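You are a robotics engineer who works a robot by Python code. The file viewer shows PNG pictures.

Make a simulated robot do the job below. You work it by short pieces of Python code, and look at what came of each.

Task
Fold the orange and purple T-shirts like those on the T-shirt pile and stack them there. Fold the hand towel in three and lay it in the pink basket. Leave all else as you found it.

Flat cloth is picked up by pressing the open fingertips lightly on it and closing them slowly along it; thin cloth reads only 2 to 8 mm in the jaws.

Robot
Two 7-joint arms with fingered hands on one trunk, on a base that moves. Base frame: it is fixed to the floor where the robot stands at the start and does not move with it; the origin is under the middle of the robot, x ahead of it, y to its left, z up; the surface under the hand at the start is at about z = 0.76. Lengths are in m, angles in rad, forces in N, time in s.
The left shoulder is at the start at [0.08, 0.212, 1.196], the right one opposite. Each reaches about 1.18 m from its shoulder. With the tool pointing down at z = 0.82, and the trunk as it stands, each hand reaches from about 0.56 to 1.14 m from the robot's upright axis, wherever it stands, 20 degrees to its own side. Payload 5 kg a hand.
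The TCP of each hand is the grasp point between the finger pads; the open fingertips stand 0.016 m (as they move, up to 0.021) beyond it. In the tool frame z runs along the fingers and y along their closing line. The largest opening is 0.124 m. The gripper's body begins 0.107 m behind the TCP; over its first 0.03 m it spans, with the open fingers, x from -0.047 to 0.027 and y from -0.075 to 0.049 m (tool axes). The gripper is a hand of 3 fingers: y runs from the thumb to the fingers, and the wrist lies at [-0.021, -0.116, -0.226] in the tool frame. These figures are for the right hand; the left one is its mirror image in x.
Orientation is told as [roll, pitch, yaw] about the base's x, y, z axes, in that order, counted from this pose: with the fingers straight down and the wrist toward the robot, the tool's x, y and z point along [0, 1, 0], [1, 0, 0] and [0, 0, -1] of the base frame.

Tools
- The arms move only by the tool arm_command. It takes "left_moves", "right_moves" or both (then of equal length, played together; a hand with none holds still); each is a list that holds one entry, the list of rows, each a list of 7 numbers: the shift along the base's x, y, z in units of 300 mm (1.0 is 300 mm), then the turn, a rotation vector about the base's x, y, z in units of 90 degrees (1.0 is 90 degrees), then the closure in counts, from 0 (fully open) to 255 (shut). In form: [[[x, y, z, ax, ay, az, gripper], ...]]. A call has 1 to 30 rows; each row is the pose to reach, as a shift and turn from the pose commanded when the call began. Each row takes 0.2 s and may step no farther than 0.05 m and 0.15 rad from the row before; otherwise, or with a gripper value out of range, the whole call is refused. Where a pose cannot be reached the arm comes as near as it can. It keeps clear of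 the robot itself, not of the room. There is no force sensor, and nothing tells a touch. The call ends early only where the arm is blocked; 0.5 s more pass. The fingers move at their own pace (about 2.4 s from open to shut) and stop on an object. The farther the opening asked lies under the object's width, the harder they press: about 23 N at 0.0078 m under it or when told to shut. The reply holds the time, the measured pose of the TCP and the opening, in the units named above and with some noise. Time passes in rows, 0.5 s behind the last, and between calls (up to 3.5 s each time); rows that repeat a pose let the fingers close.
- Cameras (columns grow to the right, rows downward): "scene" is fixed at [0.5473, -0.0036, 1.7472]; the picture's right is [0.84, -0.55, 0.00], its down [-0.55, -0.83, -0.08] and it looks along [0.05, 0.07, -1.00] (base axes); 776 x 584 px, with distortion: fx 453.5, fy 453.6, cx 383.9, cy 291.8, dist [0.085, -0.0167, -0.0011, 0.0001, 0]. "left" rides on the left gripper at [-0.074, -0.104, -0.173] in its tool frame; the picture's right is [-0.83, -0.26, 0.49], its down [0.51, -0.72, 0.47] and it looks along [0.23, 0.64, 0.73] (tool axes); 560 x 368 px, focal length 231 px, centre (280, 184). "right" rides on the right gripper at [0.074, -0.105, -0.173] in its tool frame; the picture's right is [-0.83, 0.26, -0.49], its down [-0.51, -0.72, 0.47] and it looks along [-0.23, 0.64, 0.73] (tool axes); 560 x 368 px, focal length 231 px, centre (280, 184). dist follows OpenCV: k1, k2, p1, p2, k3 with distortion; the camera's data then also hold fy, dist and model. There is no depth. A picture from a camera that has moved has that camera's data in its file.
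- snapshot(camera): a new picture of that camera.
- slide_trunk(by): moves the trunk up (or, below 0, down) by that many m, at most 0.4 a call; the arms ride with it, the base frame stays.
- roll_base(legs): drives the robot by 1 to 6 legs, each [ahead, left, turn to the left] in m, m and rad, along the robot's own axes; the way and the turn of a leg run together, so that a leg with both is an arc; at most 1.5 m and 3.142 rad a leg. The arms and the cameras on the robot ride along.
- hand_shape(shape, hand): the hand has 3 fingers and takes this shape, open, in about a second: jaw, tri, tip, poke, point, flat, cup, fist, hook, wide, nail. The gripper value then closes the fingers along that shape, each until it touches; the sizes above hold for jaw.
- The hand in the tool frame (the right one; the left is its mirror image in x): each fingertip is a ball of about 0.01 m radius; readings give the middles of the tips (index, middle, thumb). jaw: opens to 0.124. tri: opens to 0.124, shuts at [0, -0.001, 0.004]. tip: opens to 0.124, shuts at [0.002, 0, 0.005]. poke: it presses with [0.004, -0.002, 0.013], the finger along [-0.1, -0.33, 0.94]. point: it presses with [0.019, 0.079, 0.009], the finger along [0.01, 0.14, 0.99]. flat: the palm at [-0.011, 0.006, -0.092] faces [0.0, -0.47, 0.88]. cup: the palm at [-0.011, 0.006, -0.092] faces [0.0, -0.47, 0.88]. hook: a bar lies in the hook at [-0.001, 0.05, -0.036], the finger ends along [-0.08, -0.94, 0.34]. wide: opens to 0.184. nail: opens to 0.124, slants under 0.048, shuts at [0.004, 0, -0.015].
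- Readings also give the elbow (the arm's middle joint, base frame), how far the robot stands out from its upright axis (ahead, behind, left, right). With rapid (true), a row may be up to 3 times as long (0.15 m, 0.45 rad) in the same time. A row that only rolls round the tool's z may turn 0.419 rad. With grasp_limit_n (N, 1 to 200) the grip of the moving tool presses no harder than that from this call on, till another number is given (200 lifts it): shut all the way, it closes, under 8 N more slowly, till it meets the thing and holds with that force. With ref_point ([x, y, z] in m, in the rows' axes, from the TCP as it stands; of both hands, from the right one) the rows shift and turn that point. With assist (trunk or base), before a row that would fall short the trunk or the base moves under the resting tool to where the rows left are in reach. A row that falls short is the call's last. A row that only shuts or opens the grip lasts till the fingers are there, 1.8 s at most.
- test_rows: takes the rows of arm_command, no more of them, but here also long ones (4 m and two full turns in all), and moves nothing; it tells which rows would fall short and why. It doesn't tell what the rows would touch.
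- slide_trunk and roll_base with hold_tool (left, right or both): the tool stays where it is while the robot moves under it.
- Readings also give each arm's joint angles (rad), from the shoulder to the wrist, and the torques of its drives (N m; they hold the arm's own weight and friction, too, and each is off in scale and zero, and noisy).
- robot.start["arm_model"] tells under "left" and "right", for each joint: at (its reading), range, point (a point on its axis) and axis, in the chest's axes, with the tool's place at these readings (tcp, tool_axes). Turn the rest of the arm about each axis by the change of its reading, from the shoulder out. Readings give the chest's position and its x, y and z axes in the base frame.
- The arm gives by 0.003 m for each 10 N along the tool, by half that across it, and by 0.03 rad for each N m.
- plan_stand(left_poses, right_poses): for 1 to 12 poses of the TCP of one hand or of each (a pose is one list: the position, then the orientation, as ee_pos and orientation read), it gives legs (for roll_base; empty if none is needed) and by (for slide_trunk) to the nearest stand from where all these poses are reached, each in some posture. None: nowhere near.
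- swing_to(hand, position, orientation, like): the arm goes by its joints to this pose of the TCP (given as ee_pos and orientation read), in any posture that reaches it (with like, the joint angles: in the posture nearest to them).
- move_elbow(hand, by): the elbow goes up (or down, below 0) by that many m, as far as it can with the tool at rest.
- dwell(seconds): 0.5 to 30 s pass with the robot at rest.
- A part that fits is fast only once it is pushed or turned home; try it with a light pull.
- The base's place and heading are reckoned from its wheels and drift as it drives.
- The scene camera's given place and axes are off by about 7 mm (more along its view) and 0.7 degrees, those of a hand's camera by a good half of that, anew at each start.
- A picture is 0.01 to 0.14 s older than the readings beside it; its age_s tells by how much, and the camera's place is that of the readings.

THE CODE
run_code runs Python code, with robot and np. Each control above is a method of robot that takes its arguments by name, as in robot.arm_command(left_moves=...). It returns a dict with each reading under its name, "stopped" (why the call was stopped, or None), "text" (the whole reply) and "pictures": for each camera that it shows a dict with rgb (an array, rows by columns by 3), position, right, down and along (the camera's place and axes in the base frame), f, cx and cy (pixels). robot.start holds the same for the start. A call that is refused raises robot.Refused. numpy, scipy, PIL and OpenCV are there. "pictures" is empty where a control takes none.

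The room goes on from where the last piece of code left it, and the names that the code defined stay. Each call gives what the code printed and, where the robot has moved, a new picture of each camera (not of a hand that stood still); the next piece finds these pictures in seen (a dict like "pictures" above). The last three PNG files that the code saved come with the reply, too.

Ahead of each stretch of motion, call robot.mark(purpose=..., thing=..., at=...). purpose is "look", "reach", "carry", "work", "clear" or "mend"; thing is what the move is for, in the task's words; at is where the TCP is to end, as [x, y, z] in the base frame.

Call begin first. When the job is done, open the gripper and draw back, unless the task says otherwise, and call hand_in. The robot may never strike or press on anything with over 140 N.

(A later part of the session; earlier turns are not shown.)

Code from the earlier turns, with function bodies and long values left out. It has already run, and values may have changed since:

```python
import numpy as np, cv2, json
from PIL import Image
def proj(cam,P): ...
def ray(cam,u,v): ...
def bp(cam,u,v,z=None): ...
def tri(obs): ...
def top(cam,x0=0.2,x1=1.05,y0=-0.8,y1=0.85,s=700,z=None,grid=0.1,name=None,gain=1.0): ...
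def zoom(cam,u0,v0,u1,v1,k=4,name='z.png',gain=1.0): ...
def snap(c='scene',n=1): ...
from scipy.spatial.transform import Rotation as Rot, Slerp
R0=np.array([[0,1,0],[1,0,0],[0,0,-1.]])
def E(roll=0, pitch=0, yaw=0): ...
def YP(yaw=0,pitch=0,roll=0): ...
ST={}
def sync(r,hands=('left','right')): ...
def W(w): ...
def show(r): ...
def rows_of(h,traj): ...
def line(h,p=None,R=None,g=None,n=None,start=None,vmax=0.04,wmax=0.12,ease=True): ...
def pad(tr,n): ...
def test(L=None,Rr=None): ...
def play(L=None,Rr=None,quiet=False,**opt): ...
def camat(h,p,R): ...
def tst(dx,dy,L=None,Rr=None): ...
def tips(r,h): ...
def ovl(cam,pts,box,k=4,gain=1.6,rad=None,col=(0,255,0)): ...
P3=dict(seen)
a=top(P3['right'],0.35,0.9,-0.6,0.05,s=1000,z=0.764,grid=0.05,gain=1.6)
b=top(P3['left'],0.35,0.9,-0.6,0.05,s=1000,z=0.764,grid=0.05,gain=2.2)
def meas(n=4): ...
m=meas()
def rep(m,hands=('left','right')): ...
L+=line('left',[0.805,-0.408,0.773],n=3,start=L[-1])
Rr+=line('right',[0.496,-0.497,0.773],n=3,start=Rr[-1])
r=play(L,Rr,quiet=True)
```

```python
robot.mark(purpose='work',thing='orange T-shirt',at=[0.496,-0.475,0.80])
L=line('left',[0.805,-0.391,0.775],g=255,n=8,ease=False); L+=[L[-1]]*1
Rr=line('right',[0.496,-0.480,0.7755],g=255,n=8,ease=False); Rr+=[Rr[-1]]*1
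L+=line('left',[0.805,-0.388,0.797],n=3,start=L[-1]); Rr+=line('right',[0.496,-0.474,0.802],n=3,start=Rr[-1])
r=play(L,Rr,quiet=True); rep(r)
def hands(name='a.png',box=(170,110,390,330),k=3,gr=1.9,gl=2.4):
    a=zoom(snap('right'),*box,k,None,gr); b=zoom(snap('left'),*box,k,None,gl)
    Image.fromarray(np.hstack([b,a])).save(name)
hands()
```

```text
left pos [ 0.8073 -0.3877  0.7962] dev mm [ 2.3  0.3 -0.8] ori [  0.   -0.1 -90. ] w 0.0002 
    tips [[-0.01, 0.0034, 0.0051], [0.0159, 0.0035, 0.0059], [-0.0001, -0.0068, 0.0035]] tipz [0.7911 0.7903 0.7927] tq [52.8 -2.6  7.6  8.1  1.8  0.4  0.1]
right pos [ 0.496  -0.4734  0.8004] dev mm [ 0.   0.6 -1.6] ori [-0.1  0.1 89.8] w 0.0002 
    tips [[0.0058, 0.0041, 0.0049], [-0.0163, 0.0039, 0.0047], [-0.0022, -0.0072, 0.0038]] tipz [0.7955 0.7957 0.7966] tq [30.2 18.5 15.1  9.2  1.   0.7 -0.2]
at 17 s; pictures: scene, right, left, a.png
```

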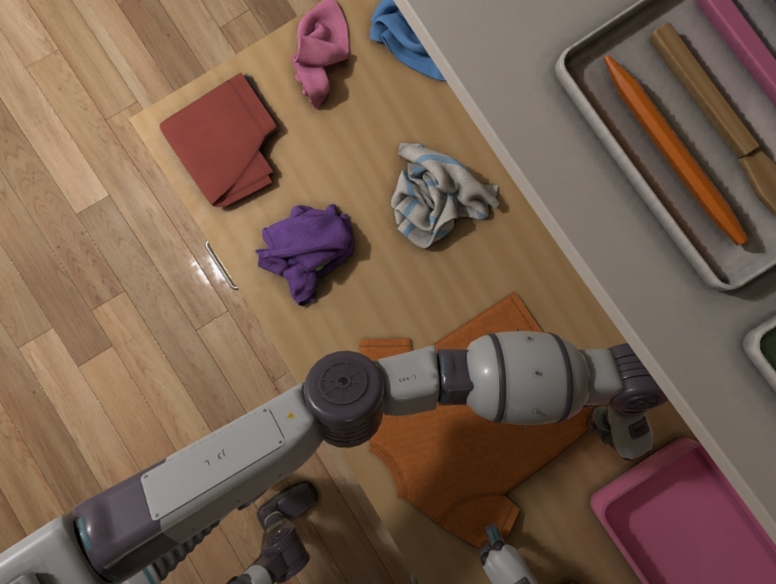

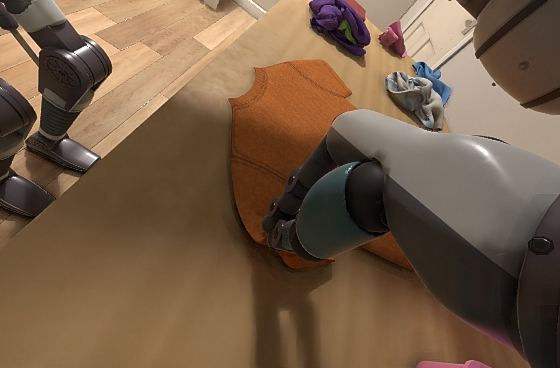

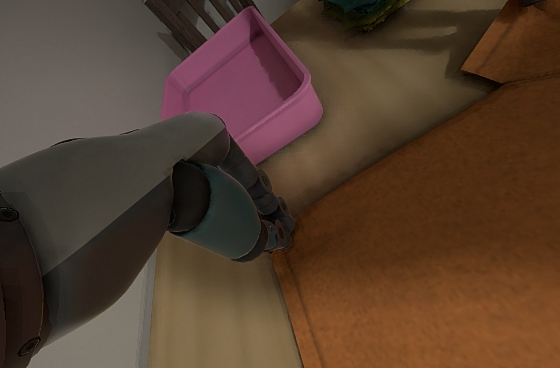

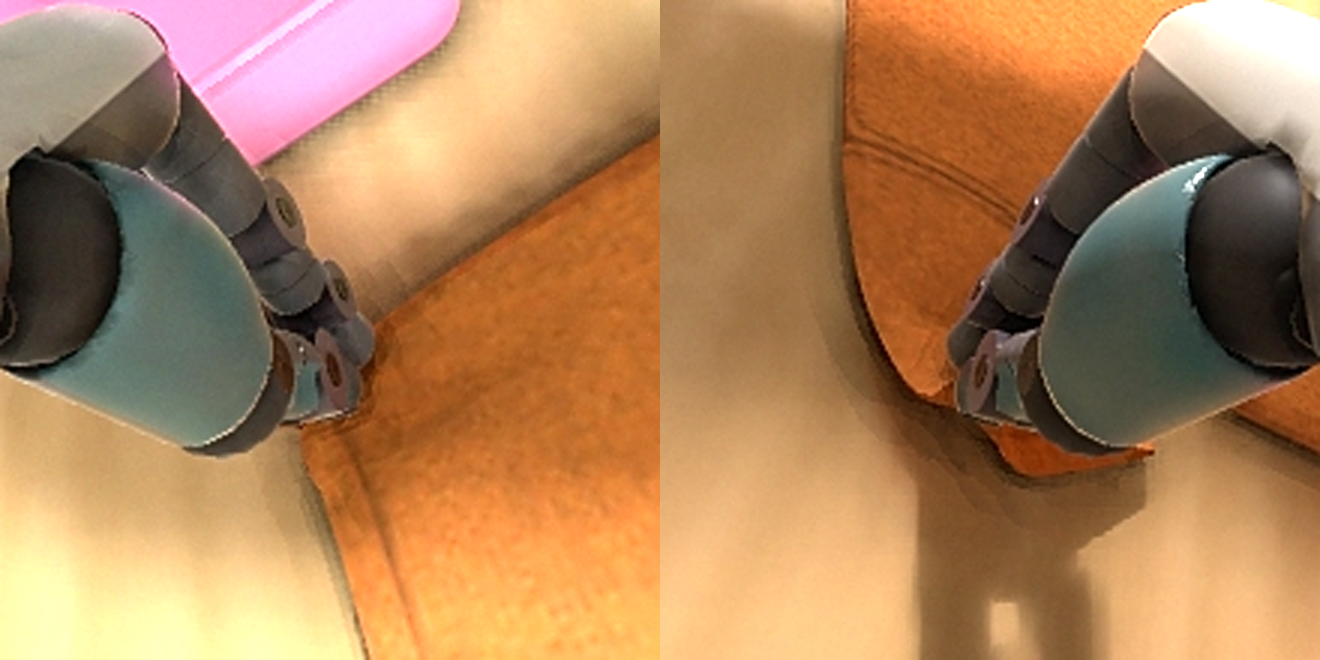

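```python
def arc(h,a,b,zt,th0,th1,n,R0_=None,R1_=None,pw=1.25):
    # fold arc from table point a to table point b (TCP), top height zt, angles in degrees
    a=np.array(a,float);b=np.array(b,float);out=[]
    Ra=R0_ if R0_ is not None else ST[h]['R']; Rb=R1_ if R1_ is not None else Ra
    rv=(Rb*Ra.inv()).as_rotvec()
    for i in range(1,n+1):
        th=np.radians(th0+(th1-th0)*i/n); s=(1-np.cos(th))/2
        p=a+(b-a)*s; p[2]+= (zt-(a[2]+b[2])/2)*max(np.sin(th),0)**pw
        out.append((p,Rot.from_rotvec(rv*i/n)*Ra,ST[h]['g']))
    return out
robot.mark(purpose='work',thing='orange T-shirt',at=[0.496,-0.201,0.79])
fa=dict(left=([0.805,-0.395,0.778],[0.805,-0.296,0.790],0.816),right=([0.496,-0.484,0.778],[0.498,-0.201,0.790],0.895))
r=play(arc('left',*fa['left'],32,90,5),arc('right',*fa['right'],25,90,5),quiet=True); rep(r)
```

```text
left pos [ 0.8066 -0.3451  0.8143] dev mm [ 1.6  0.4 -1.7] ori [  0.   -0.1 -90. ] w 0.0002 
    tips [[-0.0095, 0.0032, 0.0046], [0.0155, 0.0027, 0.0062], [0.0011, -0.0067, 0.0029]] tipz [0.8097 0.8081 0.8114] tq [52.3 -1.7  9.3  7.7  1.6  0.5  0.2]
right pos [ 0.4981 -0.3433  0.8959] dev mm [ 1.1 -0.8  0.9] ori [-0.1  0.2 89.8] w 0.0002 
    tips [[0.0065, 0.0027, 0.0053], [-0.0163, 0.0039, 0.0047], [-0.0027, -0.0074, 0.0039]] tipz [0.8906 0.8912 0.892 ] tq [35.6  9.3 14.4  8.4  0.9  1.  -0.1]
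at 19 s; pictures: scene, right, left
```

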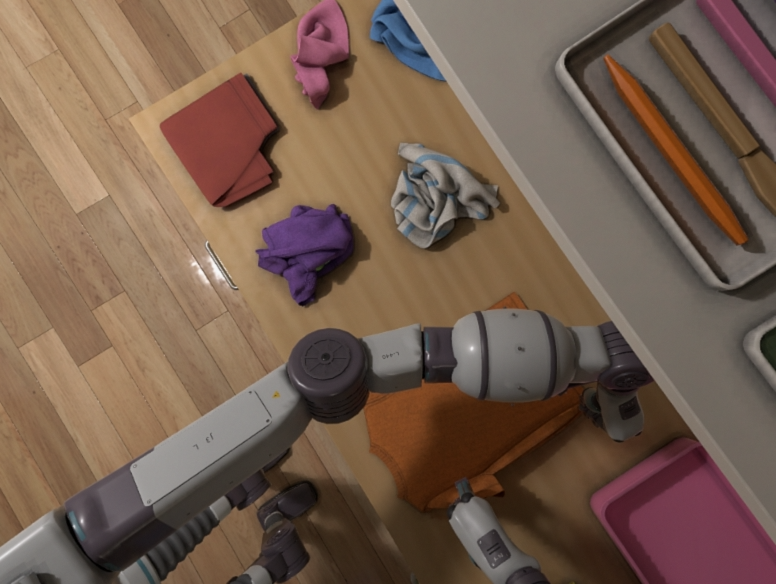

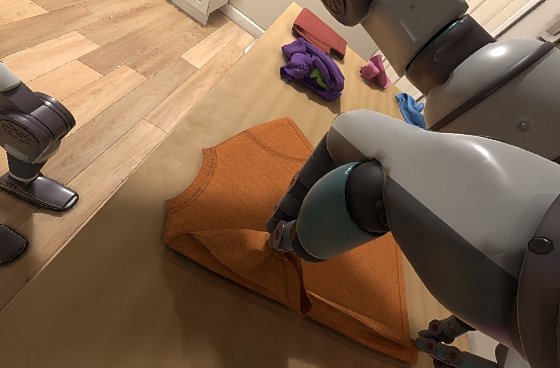

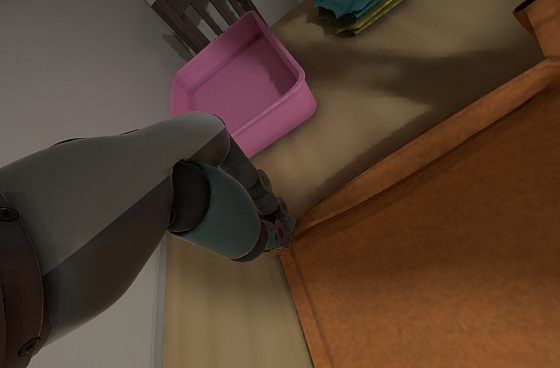

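```python
r=play(arc('left',*fa['left'],90,168,6),arc('right',*fa['right'],90,168,6),quiet=True); rep(r)
def view(x0=0.33,x1=0.9,y0=-0.6,y1=0.05,z=0.768,s=1100,cams=('scene','right','left'),name='a.png'):
    G={'scene':1.5,'right':1.7,'left':2.2}; ims=[]
    global V; V={}
    for c in cams:
        V[c]=snap(c); ims.append(top(V[c],x0,x1,y0,y1,s=s,z=z,grid=0.05,gain=G[c]))
    Image.fromarray(np.hstack(ims)).save(name)
view(y0=-0.5,y1=0.05,s=1000)
```

```text
left pos [ 0.8051 -0.2963  0.7934] dev mm [ 0.1  0.8 -1. ] ori [  0.   -0.1 -90. ] w 0.0002 
    tips [[-0.0095, 0.0032, 0.0046], [0.0161, 0.0025, 0.0043], [0.0011, -0.0067, 0.0029]] tipz [0.7888 0.7891 0.7905] tq [52.2  0.   9.5  8.6  1.7  0.6  0.2]
right pos [ 0.4979 -0.2032  0.8037] dev mm [-0.1  0.9 -1.8] ori [-0.1  0.1 89.8] w 0.0002 
    tips [[0.0065, 0.0027, 0.0053], [-0.0163, 0.0039, 0.0047], [-0.0027, -0.0074, 0.0039]] tipz [0.7984 0.799  0.7998] tq [37.3  2.  13.7 11.5  0.7  1.1 -0.1]
at 24 s; pictures: scene, right, left, a.png
```

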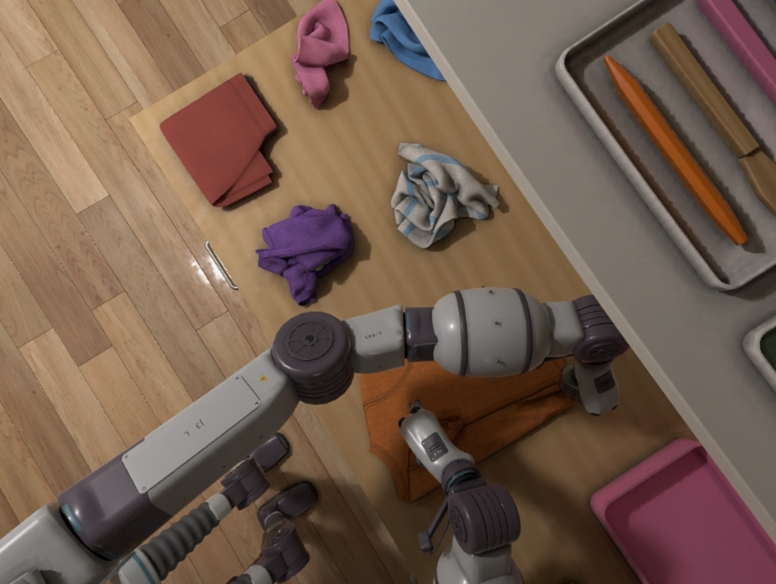

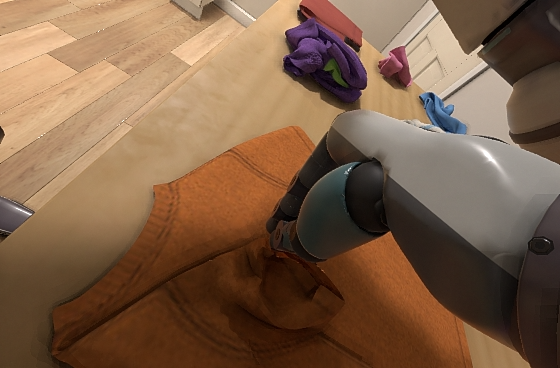

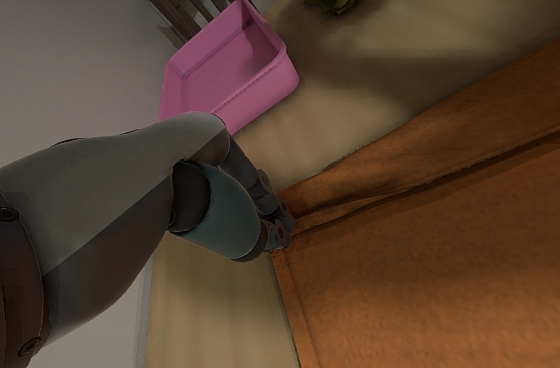

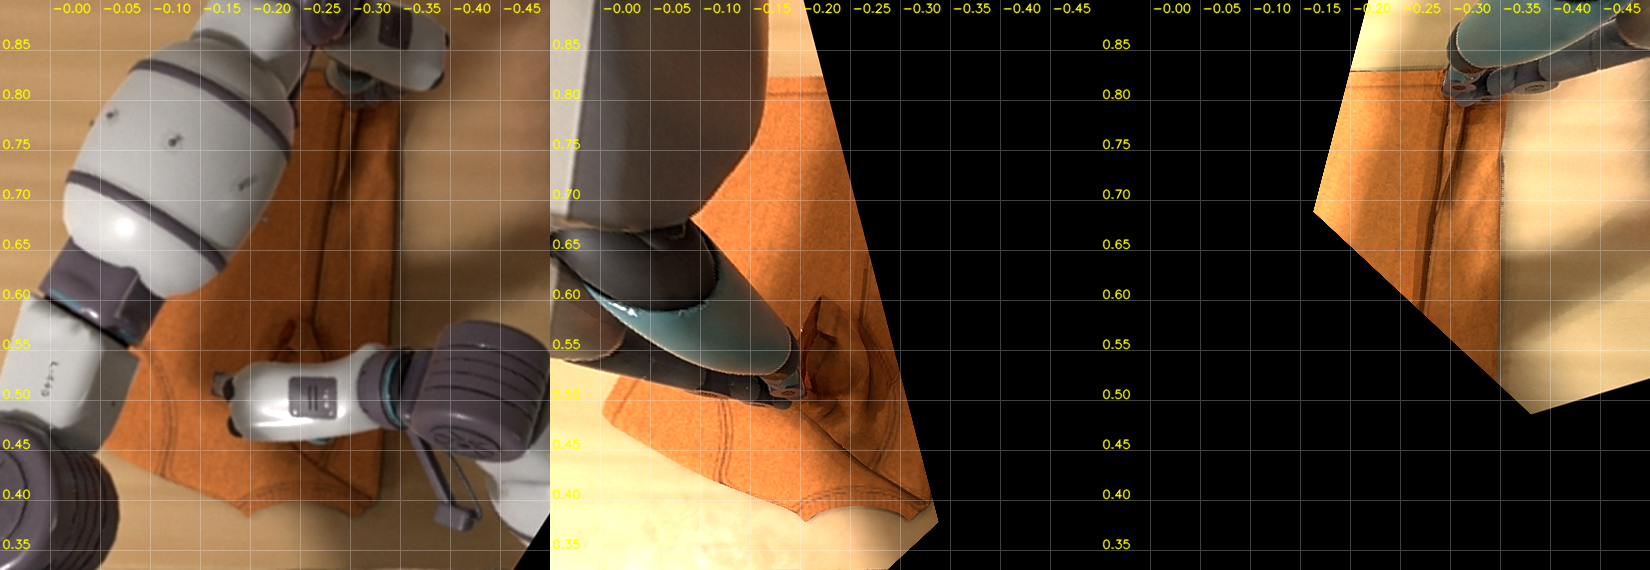

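```python
L=line('left',[0.806,-0.280,0.787],n=2); Rr=line('right',[0.498,-0.207,0.789],n=2)
r=play(L,Rr,quiet=True)
robot.mark(purpose='clear',thing='orange T-shirt',at=[0.498,-0.15,0.84])
L=line('left',[0.806,-0.260,0.788],g=W(0.04),n=5,ease=False); Rr=line('right',[0.498,-0.187,0.790],g=W(0.04),n=5,ease=False)
L+=line('left',[0.806,-0.232,0.792],n=2,start=L[-1],ease=False); Rr+=line('right',[0.498,-0.155,0.794],n=2,start=Rr[-1],ease=False)
L+=line('left',[0.79,-0.19,0.85],n=3,start=L[-1]); Rr+=line('right',[0.50,-0.14,0.85],n=3,start=Rr[-1])
r=play(L,Rr,quiet=True); rep(r)
view(y0=-0.5,y1=0.05,s=1000)
```

```text
left pos [ 0.7896 -0.1888  0.8494] dev mm [-0.4  1.2 -0.6] ori [  0.1  -0.1 -90. ] w 0.0406 
    tips [[-0.0095, 0.0302, 0.0042], [0.0158, 0.0294, 0.0041], [0.0018, -0.0311, 0.0027]] tipz [0.8452 0.8454 0.8467] tq [51.   1.3 12.2  6.9  1.8  0.3  0.2]
right pos [ 0.5017 -0.1391  0.8488] dev mm [ 1.7  0.9 -1.2] ori [-0.1  0.1 89.8] w 0.0386 
    tips [[0.0078, 0.029, 0.0046], [-0.0155, 0.0301, 0.0051], [-0.0006, -0.0303, 0.0038]] tipz [0.8442 0.8437 0.845 ] tq [38.7 -2.  13.3 10.8  0.7  1.1 -0.1]
at 31 s; pictures: scene, right, left, a.png
```

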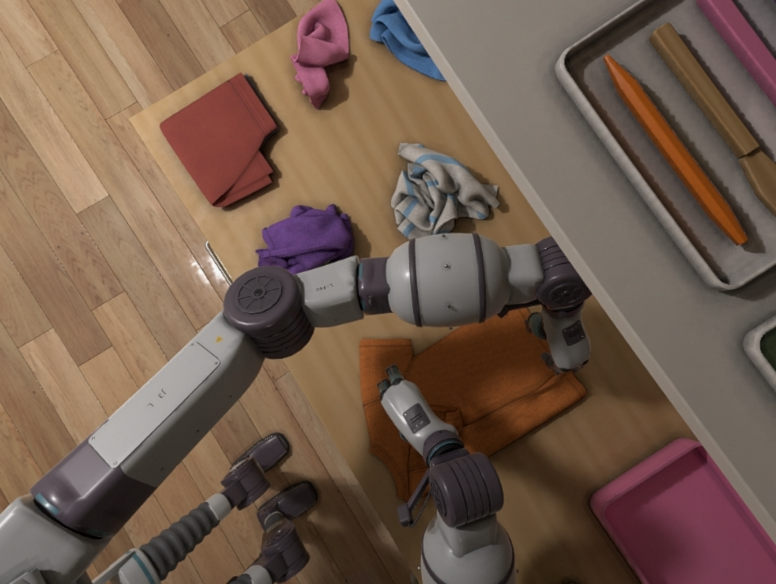

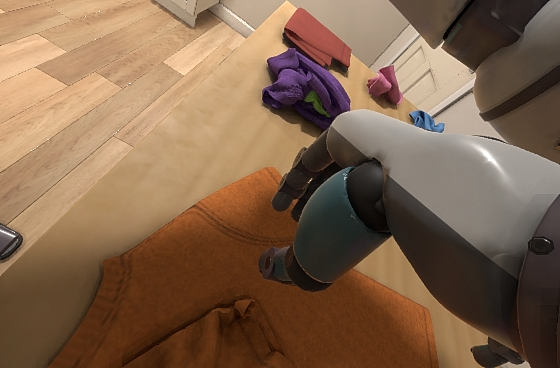

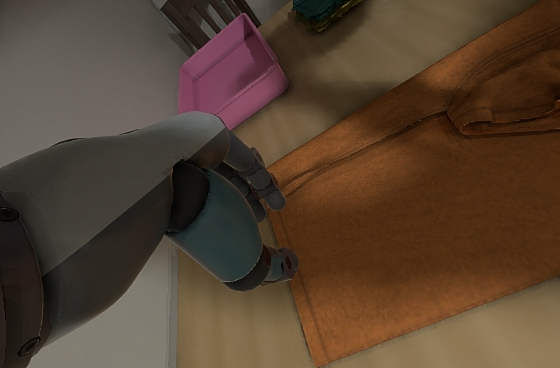

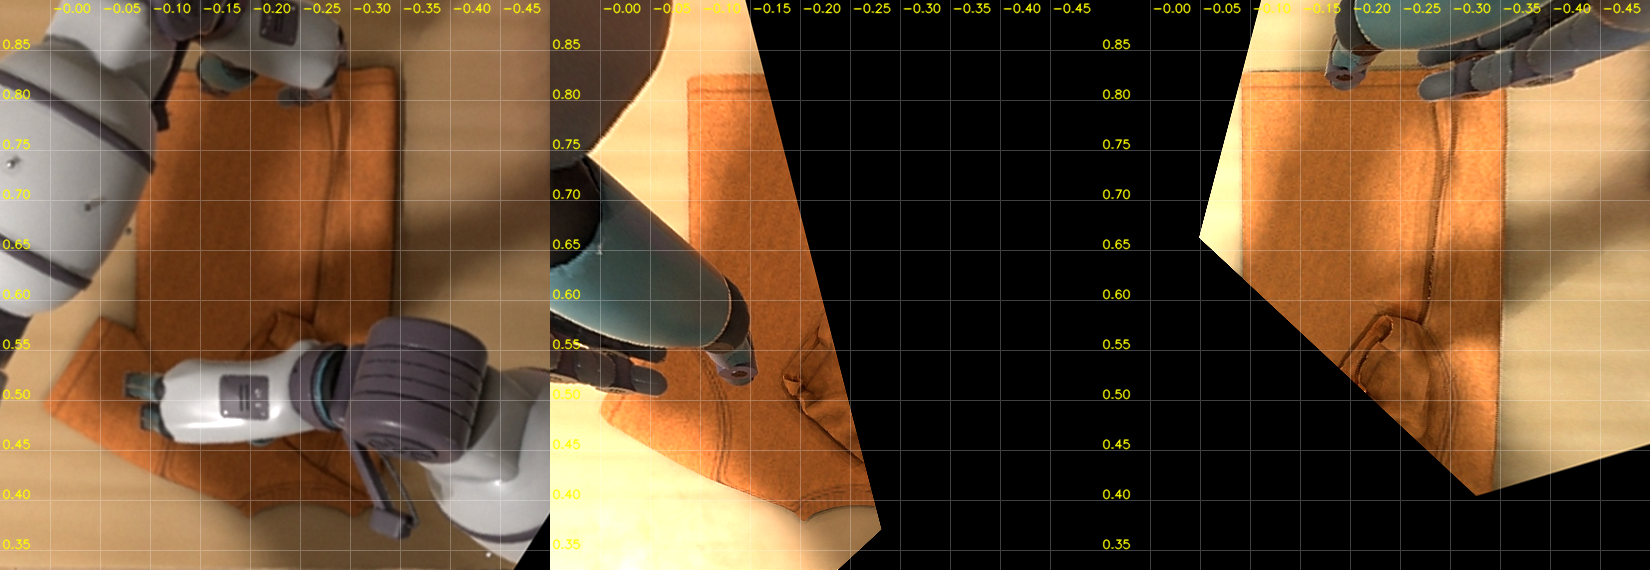

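```python
a=zoom(V['right'],120,260,340,368,5,None,2.2); b=zoom(V['left'],400,20,560,160,5,None,2.6)
Image.fromarray(a).save('a.png');Image.fromarray(b).save('b.png')
tst(0,0,[([0.806,-0.1,0.78],YP(-90)),([0.81,-0.23,0.78],YP(-90))],[([0.5,0.0,0.78],YP(90)),([0.495,-0.32,0.78],YP(90))])
```

```text
['every row is in reach']
at 31 s; pictures: scene, a.png, b.png
```

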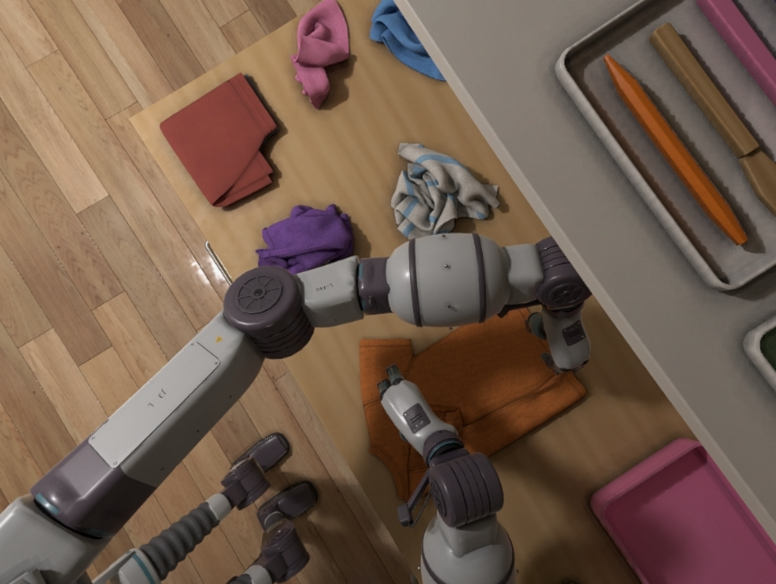

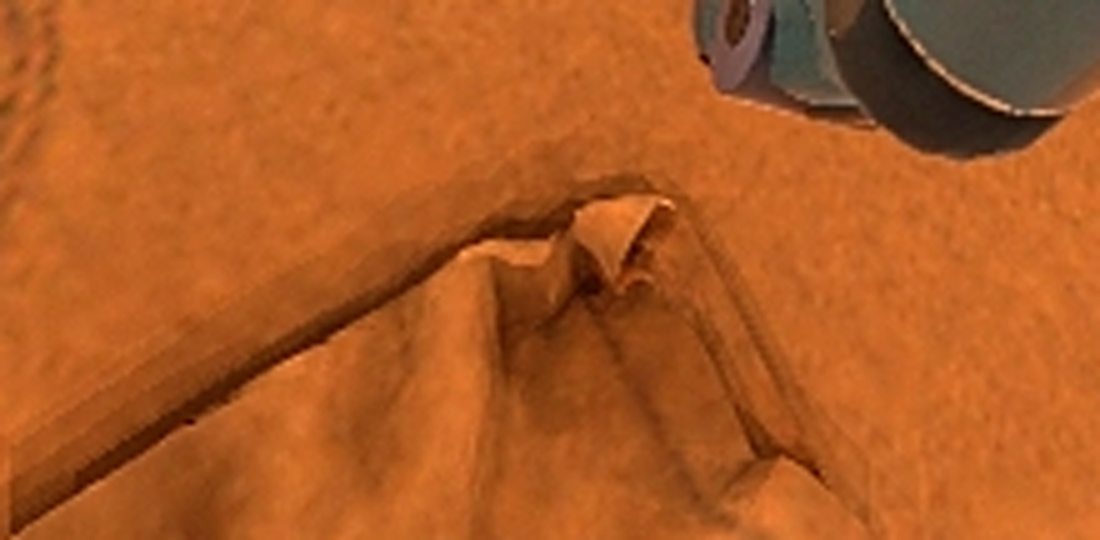

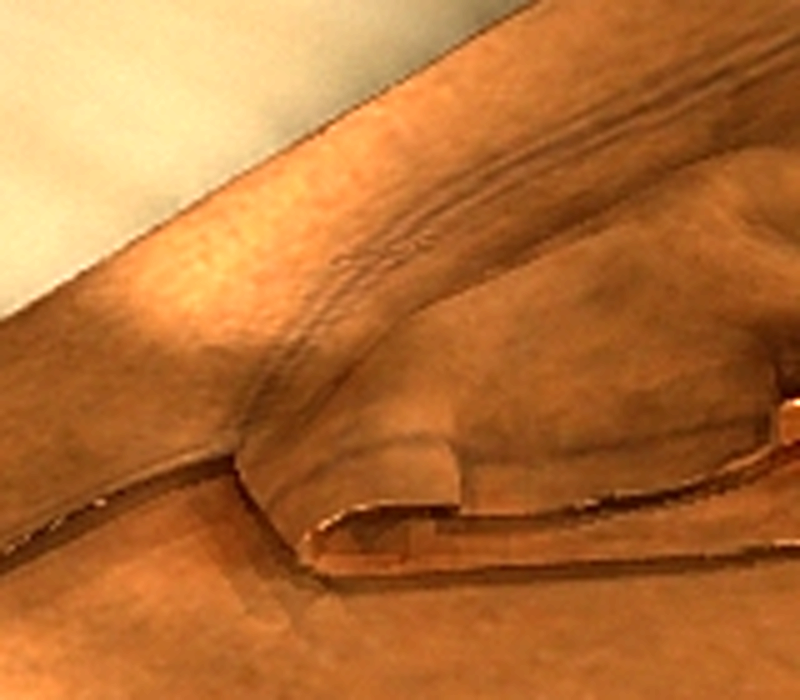

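```python
def down_to(h,p,n1=4,n2=2,dz=0.012,R=None,g=None,start=None):
    p=np.array(p,float)
    s=start if start is not None else (ST[h]['p'],ST[h]['R'],ST[h]['g'])
    # curved approach: comes in from above
    q=p+[0,0,dz]; R=s[1] if R is None else R; g=s[2] if g is None else g
    c=np.array([q[0],q[1],max(s[0][2],q[2])]); rv=(R*s[1].inv()).as_rotvec(); out=[]
    for i in range(1,n1+1):
        t=i/n1; out.append(((1-t)**2*s[0]+2*t*(1-t)*c+t*t*q,Rot.from_rotvec(rv*min(1,t*1.15))*s[1],s[2]+(g-s[2])*min(1,t*1.5)))
    out+=line(h,p,R,g,n=n2,start=out[-1],ease=False)
    return out
robot.mark(purpose='reach',thing='orange T-shirt',at=[0.499,-0.007,0.775])
L=down_to('left',[0.805,-0.102,0.7745],n1=7); Rr=down_to('right',[0.499,-0.007,0.775],n1=7)
r=play(L,Rr,quiet=True); rep(r)
robot.mark(purpose='work',thing='orange T-shirt',at=[0.499,-0.29,0.795])
L=line('left',[0.805,-0.119,0.775],g=255,n=8,ease=False); L+=[L[-1]]
Rr=line('right',[0.499,-0.024,0.7755],g=255,n=8,ease=False); Rr+=[Rr[-1]]
for h in ST: ST[h]['g0']=ST[h]['g']
fa=dict(left=([0.805,-0.117,0.778],[0.806,-0.232,0.787],0.820),right=([0.499,-0.022,0.778],[0.499,-0.291,0.795],0.893))
def setg(tr,g): return [(p,R,g) for p,R,_ in tr]
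L+=setg(arc('left',*fa['left'],0,90,7),255); Rr+=setg(arc('right',*fa['right'],0,90,7),255)
r=play(L,Rr,quiet=True); rep(r)
```

```text
left pos [ 0.8056 -0.1015  0.7768] dev mm [0.6 0.5 2.3] ori [  0.1  -0.2 -89.9] w 0.0408 
    tips [[-0.0087, 0.0289, 0.0039], [0.0158, 0.0294, 0.0041], [0.0018, -0.0311, 0.0027]] tipz [0.773  0.7728 0.774 ] tq [45.3  2.2  7.5  6.2  1.1  0.2  0.2]
right pos [ 0.4973 -0.0076  0.7777] dev mm [-1.7 -0.6  2.7] ori [-0.1  0.2 89.8] w 0.0388 
    tips [[0.0078, 0.029, 0.0046], [-0.0155, 0.0301, 0.0051], [0.0, -0.0292, 0.0041]] tipz [0.773  0.7725 0.7737] tq [38.3 -9.3 11.6 11.8  0.4  0.8 -0.1]
left pos [ 0.8068 -0.1751  0.8194] dev mm [ 1.3 -0.6 -0.6] ori [  0.    0.1 -90. ] w 0.0001 
    tips [[-0.0107, 0.002, 0.0054], [0.0159, 0.0039, 0.0051], [0.0001, -0.0072, 0.0041]] tipz [0.814  0.8143 0.8153] tq [50.2  1.8 10.8  7.9  1.9  0.4  0.2]
right pos [ 0.4988 -0.1568  0.892 ] dev mm [-0.2 -0.3 -1. ] ori [-0.2 -0.2 89.8] w 0.0001 
    tips [[0.0096, 0.0007, 0.0038], [-0.0155, 0.0032, 0.0045], [-0.0012, -0.0091, 0.0041]] tipz [0.8882 0.8876 0.8879] tq [40.  -2.2 13.   9.7  0.6  1.  -0. ]
at 37 s; pictures: scene, right, left
```

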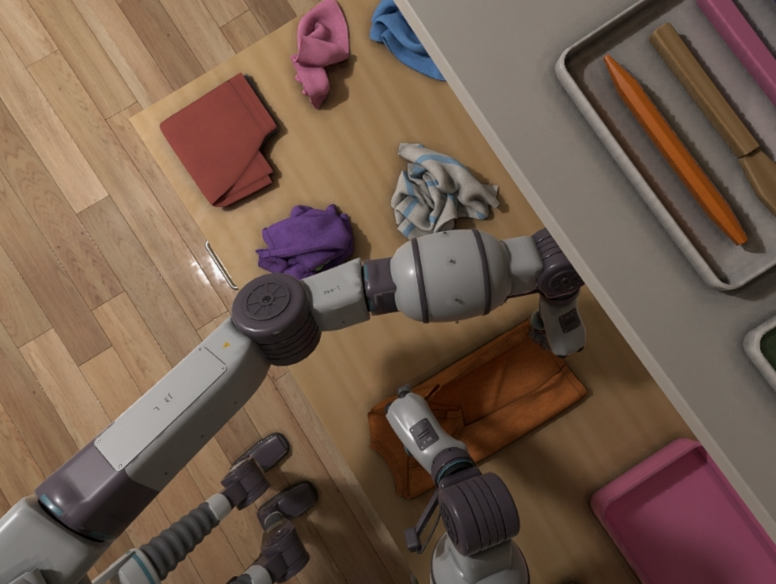

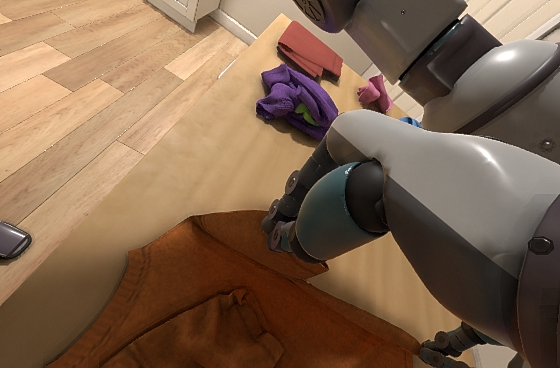

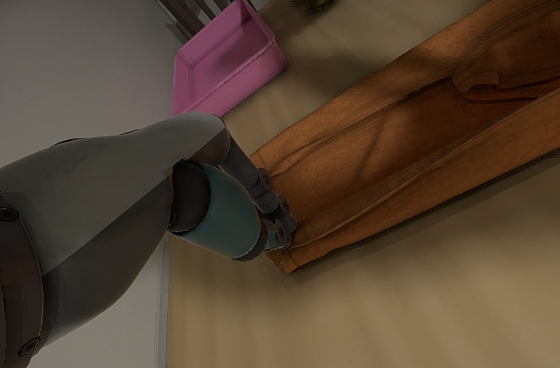

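```python
r=play(arc('left',*fa['left'],90,166,6),arc('right',*fa['right'],90,166,6),quiet=True); rep(r)
view(y0=-0.5,y1=0.05,s=1000,z=0.77)
```

```text
left pos [ 0.806  -0.2303  0.7918] dev mm [ 0.  -0.  -1.4] ori [  0.   -0.1 -90. ] w 0.0001 
    tips [[-0.0107, 0.002, 0.0054], [0.0159, 0.0039, 0.0051], [-0.0003, -0.0061, 0.0042]] tipz [0.7864 0.7867 0.7876] tq [50.8  0.9 10.2  7.9  1.7  0.5  0.2]
right pos [ 0.4982 -0.2856  0.8109] dev mm [-0.8  1.4 -1.9] ori [-0.1 -0.1 89.8] w 0.0001 
    tips [[0.0096, 0.0007, 0.0038], [-0.0155, 0.0032, 0.0045], [-0.0012, -0.0091, 0.0041]] tipz [0.8071 0.8064 0.8068] tq [36.   6.1 13.5 10.8  0.7  0.9 -0. ]
at 41 s; pictures: scene, right, left, a.png
```

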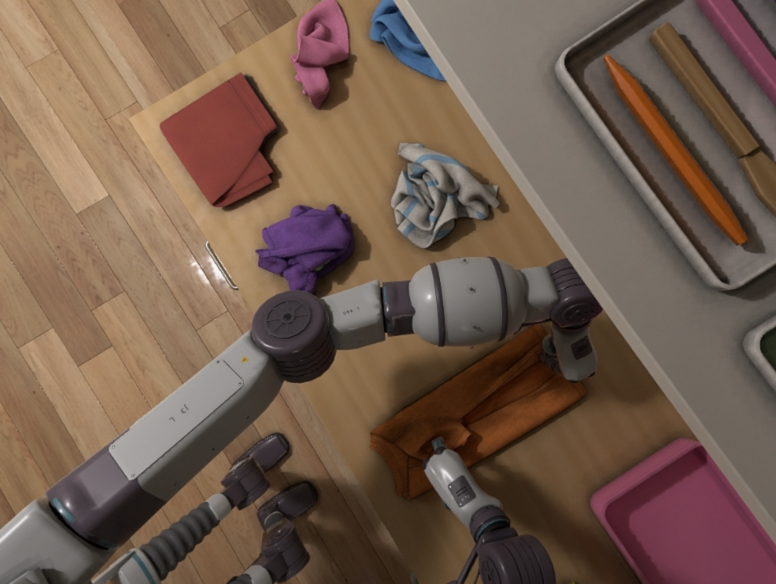

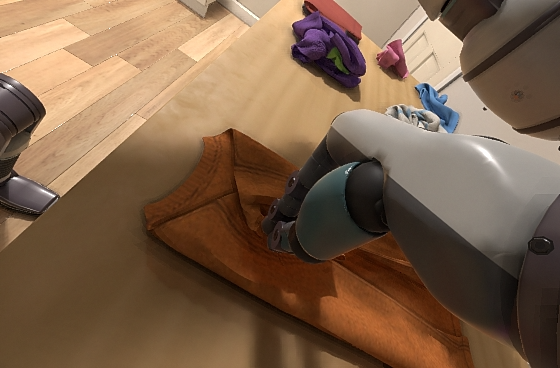

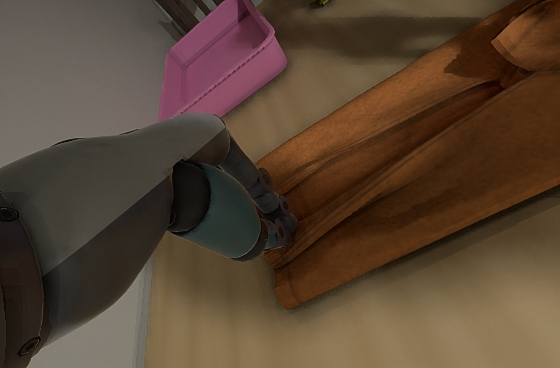

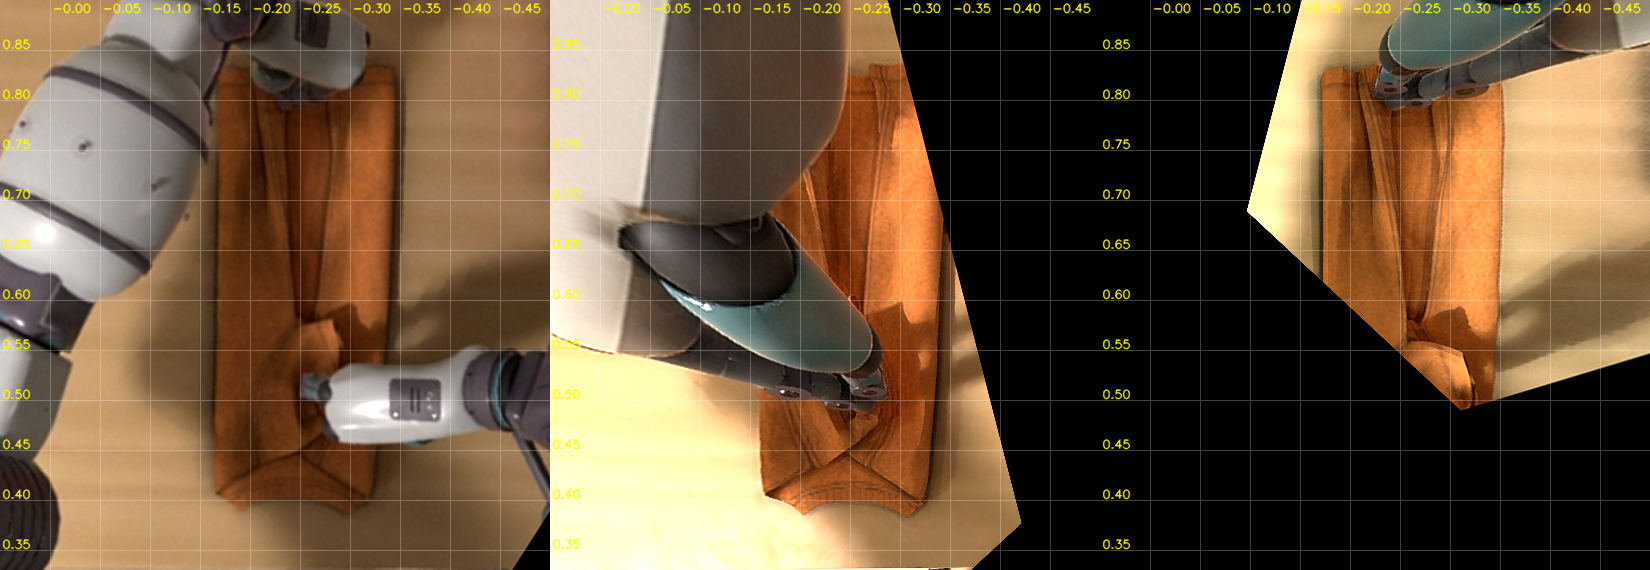

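```python
r=play(line('left',[0.806,-0.233,0.787],n=1),line('right',[0.499,-0.284,0.798],n=1),quiet=True)
robot.mark(purpose='clear',thing='orange T-shirt',at=[0.52,-0.36,0.85])
L=line('left',[0.806,-0.250,0.790],g=W(0.034),n=5,ease=False); Rr=line('right',[0.499,-0.304,0.798],g=W(0.04),n=5,ease=False)
L+=line('left',[0.806,-0.272,0.797],n=2,start=L[-1],ease=False); Rr+=line('right',[0.499,-0.337,0.800],n=2,start=Rr[-1],ease=False)
L+=line('left',[0.81,-0.268,0.835],n=2,start=L[-1],ease=False); Rr+=line('right',[0.515,-0.355,0.845],n=2,start=Rr[-1],ease=False)
r=play(L,Rr,quiet=True)
robot.mark(purpose='reach',thing='orange T-shirt',at=[0.818,-0.322,0.84])
L=line('left',[0.818,-0.192,0.84],YP(-20),W(0.044),n=11); Rr=line('right',[0.818,-0.322,0.84],YP(20),W(0.044),n=13)
test(L,Rr)
r=play(L,Rr,quiet=True); rep(r)
view(y0=-0.5,y1=0.0,s=1100,z=0.77)
```

```text
every row is in reach
left fingertips at the last pose, as now bent (base frame): [[0.84, -0.21, 0.835], [0.848, -0.186, 0.835], [0.793, -0.183, 0.837]]
right fingertips at the last pose, as now bent (base frame): [[0.843, -0.305, 0.834], [0.851, -0.327, 0.834], [0.789, -0.333, 0.835]]
left pos [ 0.8175 -0.1917  0.8397] dev mm [-0.5  0.3 -0.3] ori [ -0.1   0.1 -20.1] w 0.0439 
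    tips [[-0.0088, 0.0315, 0.0046], [0.0162, 0.0314, 0.0049], [-0.0001, -0.0329, 0.0031]] tipz [0.8351 0.8347 0.8366] tq [47.6  2.3 14.2  6.7 -0.2  1.2  0.2]
right pos [ 0.8184 -0.321   0.8388] dev mm [ 0.4  1.  -1.2] ori [ 0.3  0.  20. ] w 0.0419 
    tips [[0.0076, 0.0315, 0.0052], [-0.0159, 0.0317, 0.0051], [-0.0005, -0.0321, 0.0036]] tipz [0.8336 0.8336 0.8352] tq [49.6  1.3 12.5 13.4 -0.1  1.3 -0.1]
at 47 s; pictures: scene, right, left, a.png
```

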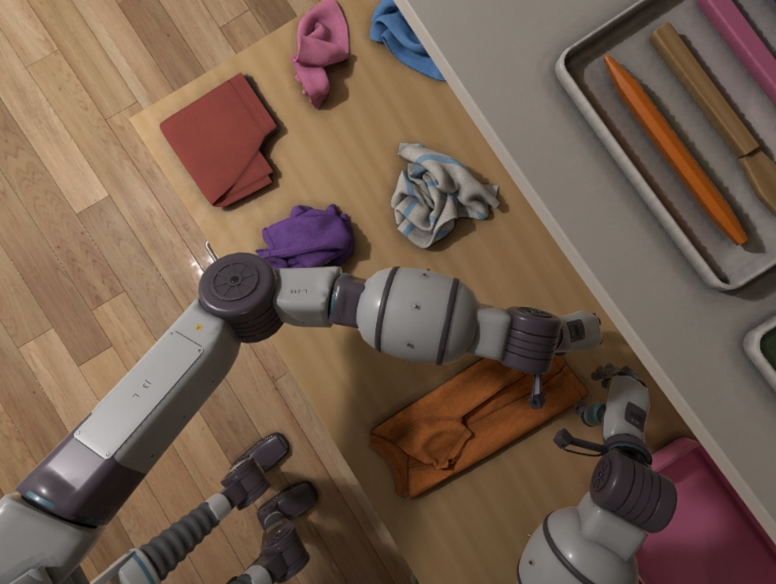

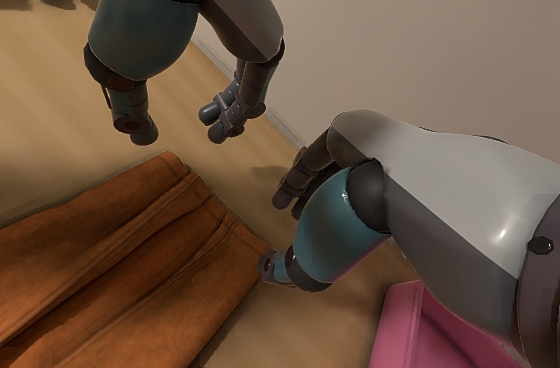

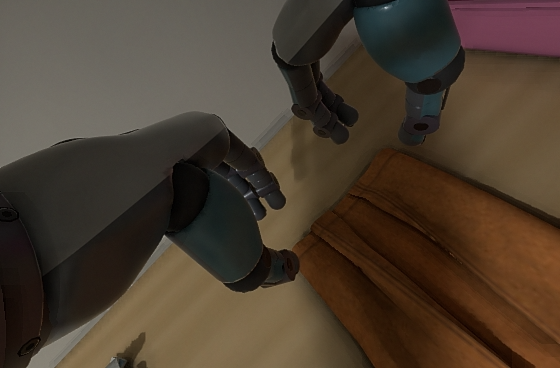

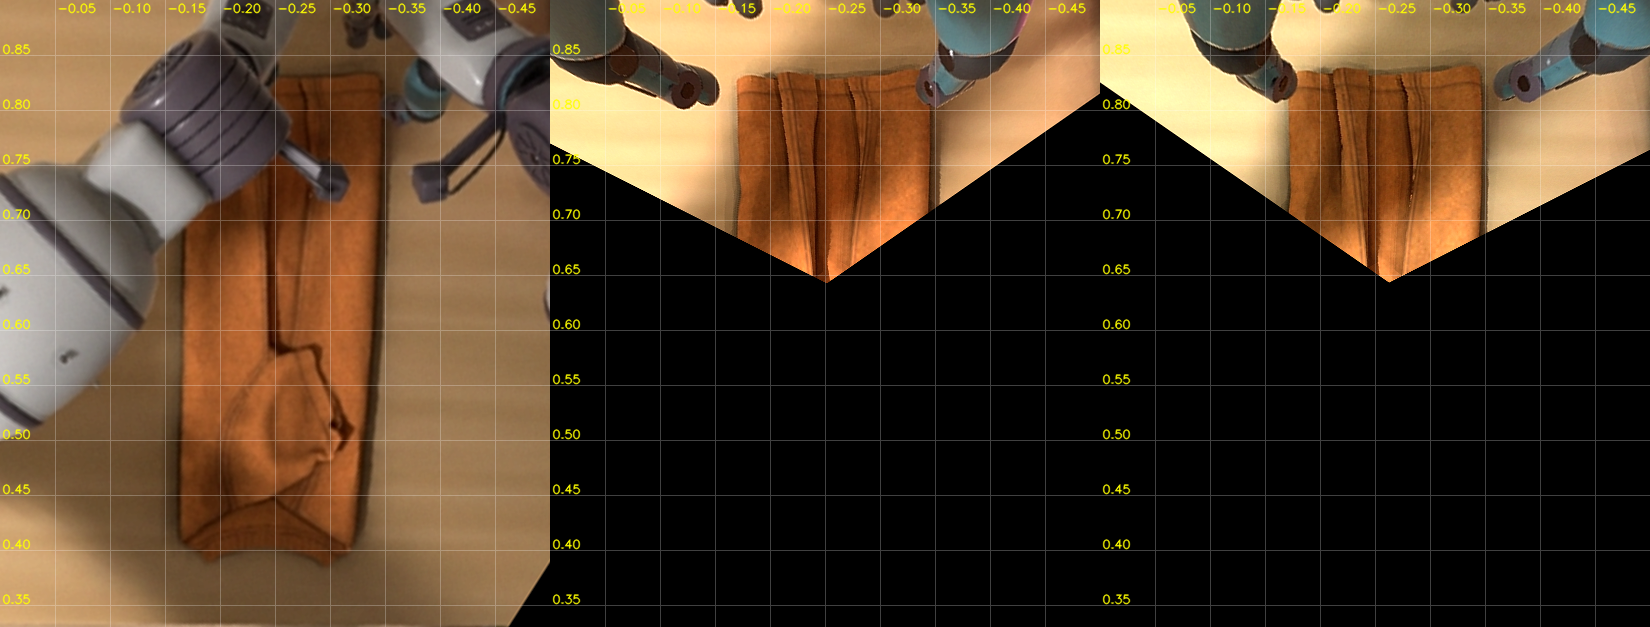

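```python
robot.mark(purpose='reach',thing='orange T-shirt',at=[0.821,-0.316,0.775])
L=down_to('left',[0.821,-0.198,0.7745],n1=3); Rr=down_to('right',[0.821,-0.316,0.775],n1=3)
r=play(L,Rr,quiet=True); rep(r)
robot.mark(purpose='work',thing='orange T-shirt',at=[0.412,-0.31,0.797])
L=line('left',[0.803,-0.1915,0.775],g=255,n=8,ease=False); L+=[L[-1]]
Rr=line('right',[0.803,-0.3225,0.7755],g=255,n=8,ease=False); Rr+=[Rr[-1]]
fa=dict(left=([0.803,-0.1915,0.778],[0.412,-0.180,0.797],0.925),right=([0.803,-0.3225,0.778],[0.412,-0.310,0.797],0.925))
L+=setg(arc('left',*fa['left'],0,80,9),255); Rr+=setg(arc('right',*fa['right'],0,80,9),255)
r=play(L,Rr,quiet=True); rep(r)
```

```text
left pos [ 0.8211 -0.1976  0.7769] dev mm [0.1 0.4 2.4] ori [ -0.1   0.2 -20.1] w 0.0441 
    tips [[-0.0088, 0.0315, 0.0046], [0.0162, 0.0314, 0.0049], [0.0001, -0.0317, 0.0028]] tipz [0.7722 0.7719 0.7742] tq [42.4  1.5 11.1  5.4 -0.2  0.7  0. ]
right pos [ 0.8213 -0.3166  0.7784] dev mm [ 0.3 -0.6  3.4] ori [ 0.2  0.  20. ] w 0.0419 
    tips [[0.0076, 0.0315, 0.0052], [-0.0159, 0.0317, 0.0051], [-0.0005, -0.0321, 0.0036]] tipz [0.7732 0.7733 0.7748] tq [44.7  1.  10.2 10.8 -0.1  0.7 -0.2]
left pos [ 0.6399 -0.186   0.9204] dev mm [-1.5  0.7 -0.3] ori [  0.   -0.2 -19.8] w 0.0001 
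    tips [[-0.0067, 0.003, 0.005], [0.0161, 0.0009, 0.0042], [0.0039, -0.0065, 0.0031]] tipz [0.9154 0.9162 0.9173] tq [38.   3.  14.1  4.7 -0.9  1.   0.3]
right pos [ 0.6433 -0.318   0.9188] dev mm [ 1.9 -0.7 -1.9] ori [ 0.1 -0.3 20.1] w 0.0000 
    tips [[0.004, 0.0073, 0.0061], [-0.0152, 0.0046, 0.0052], [-0.002, -0.013, 0.0038]] tipz [0.9128 0.9136 0.9149] tq [41.4  3.  13.1 10.1 -0.4  1.1 -0.1]
at 52 s; pictures: scene, right, left
```

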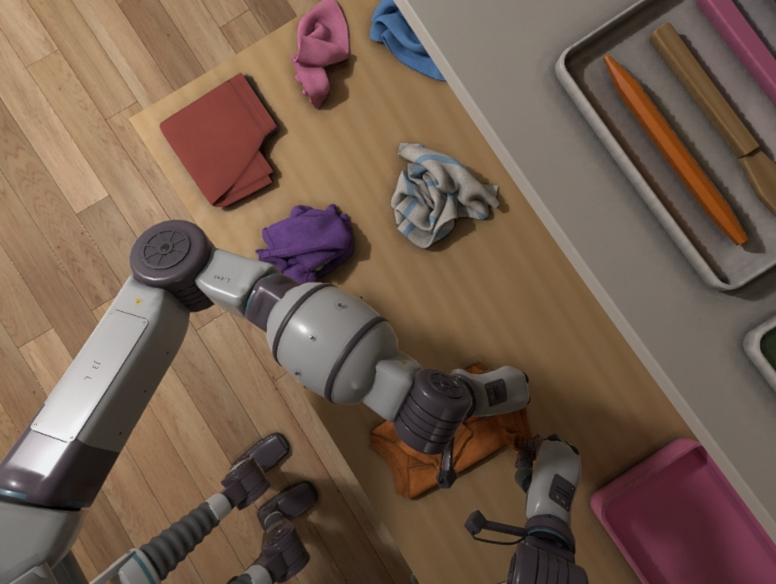

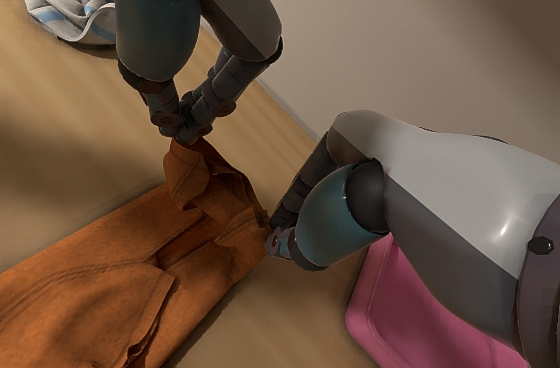

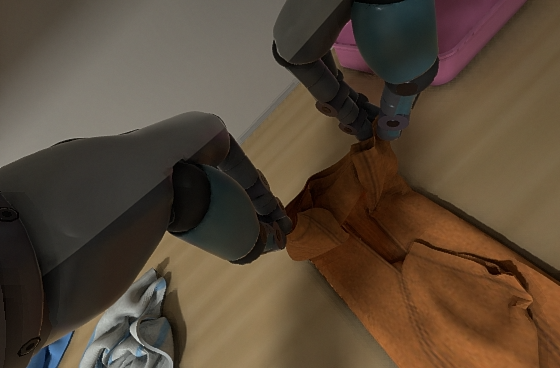

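```python
zoom(seen['right'],100,90,320,300,5,'a.png',2.2); zoom(seen['left'],240,90,460,300,5,'b.png',2.6)
```

```text
at 52 s; pictures: a.png, b.png
```

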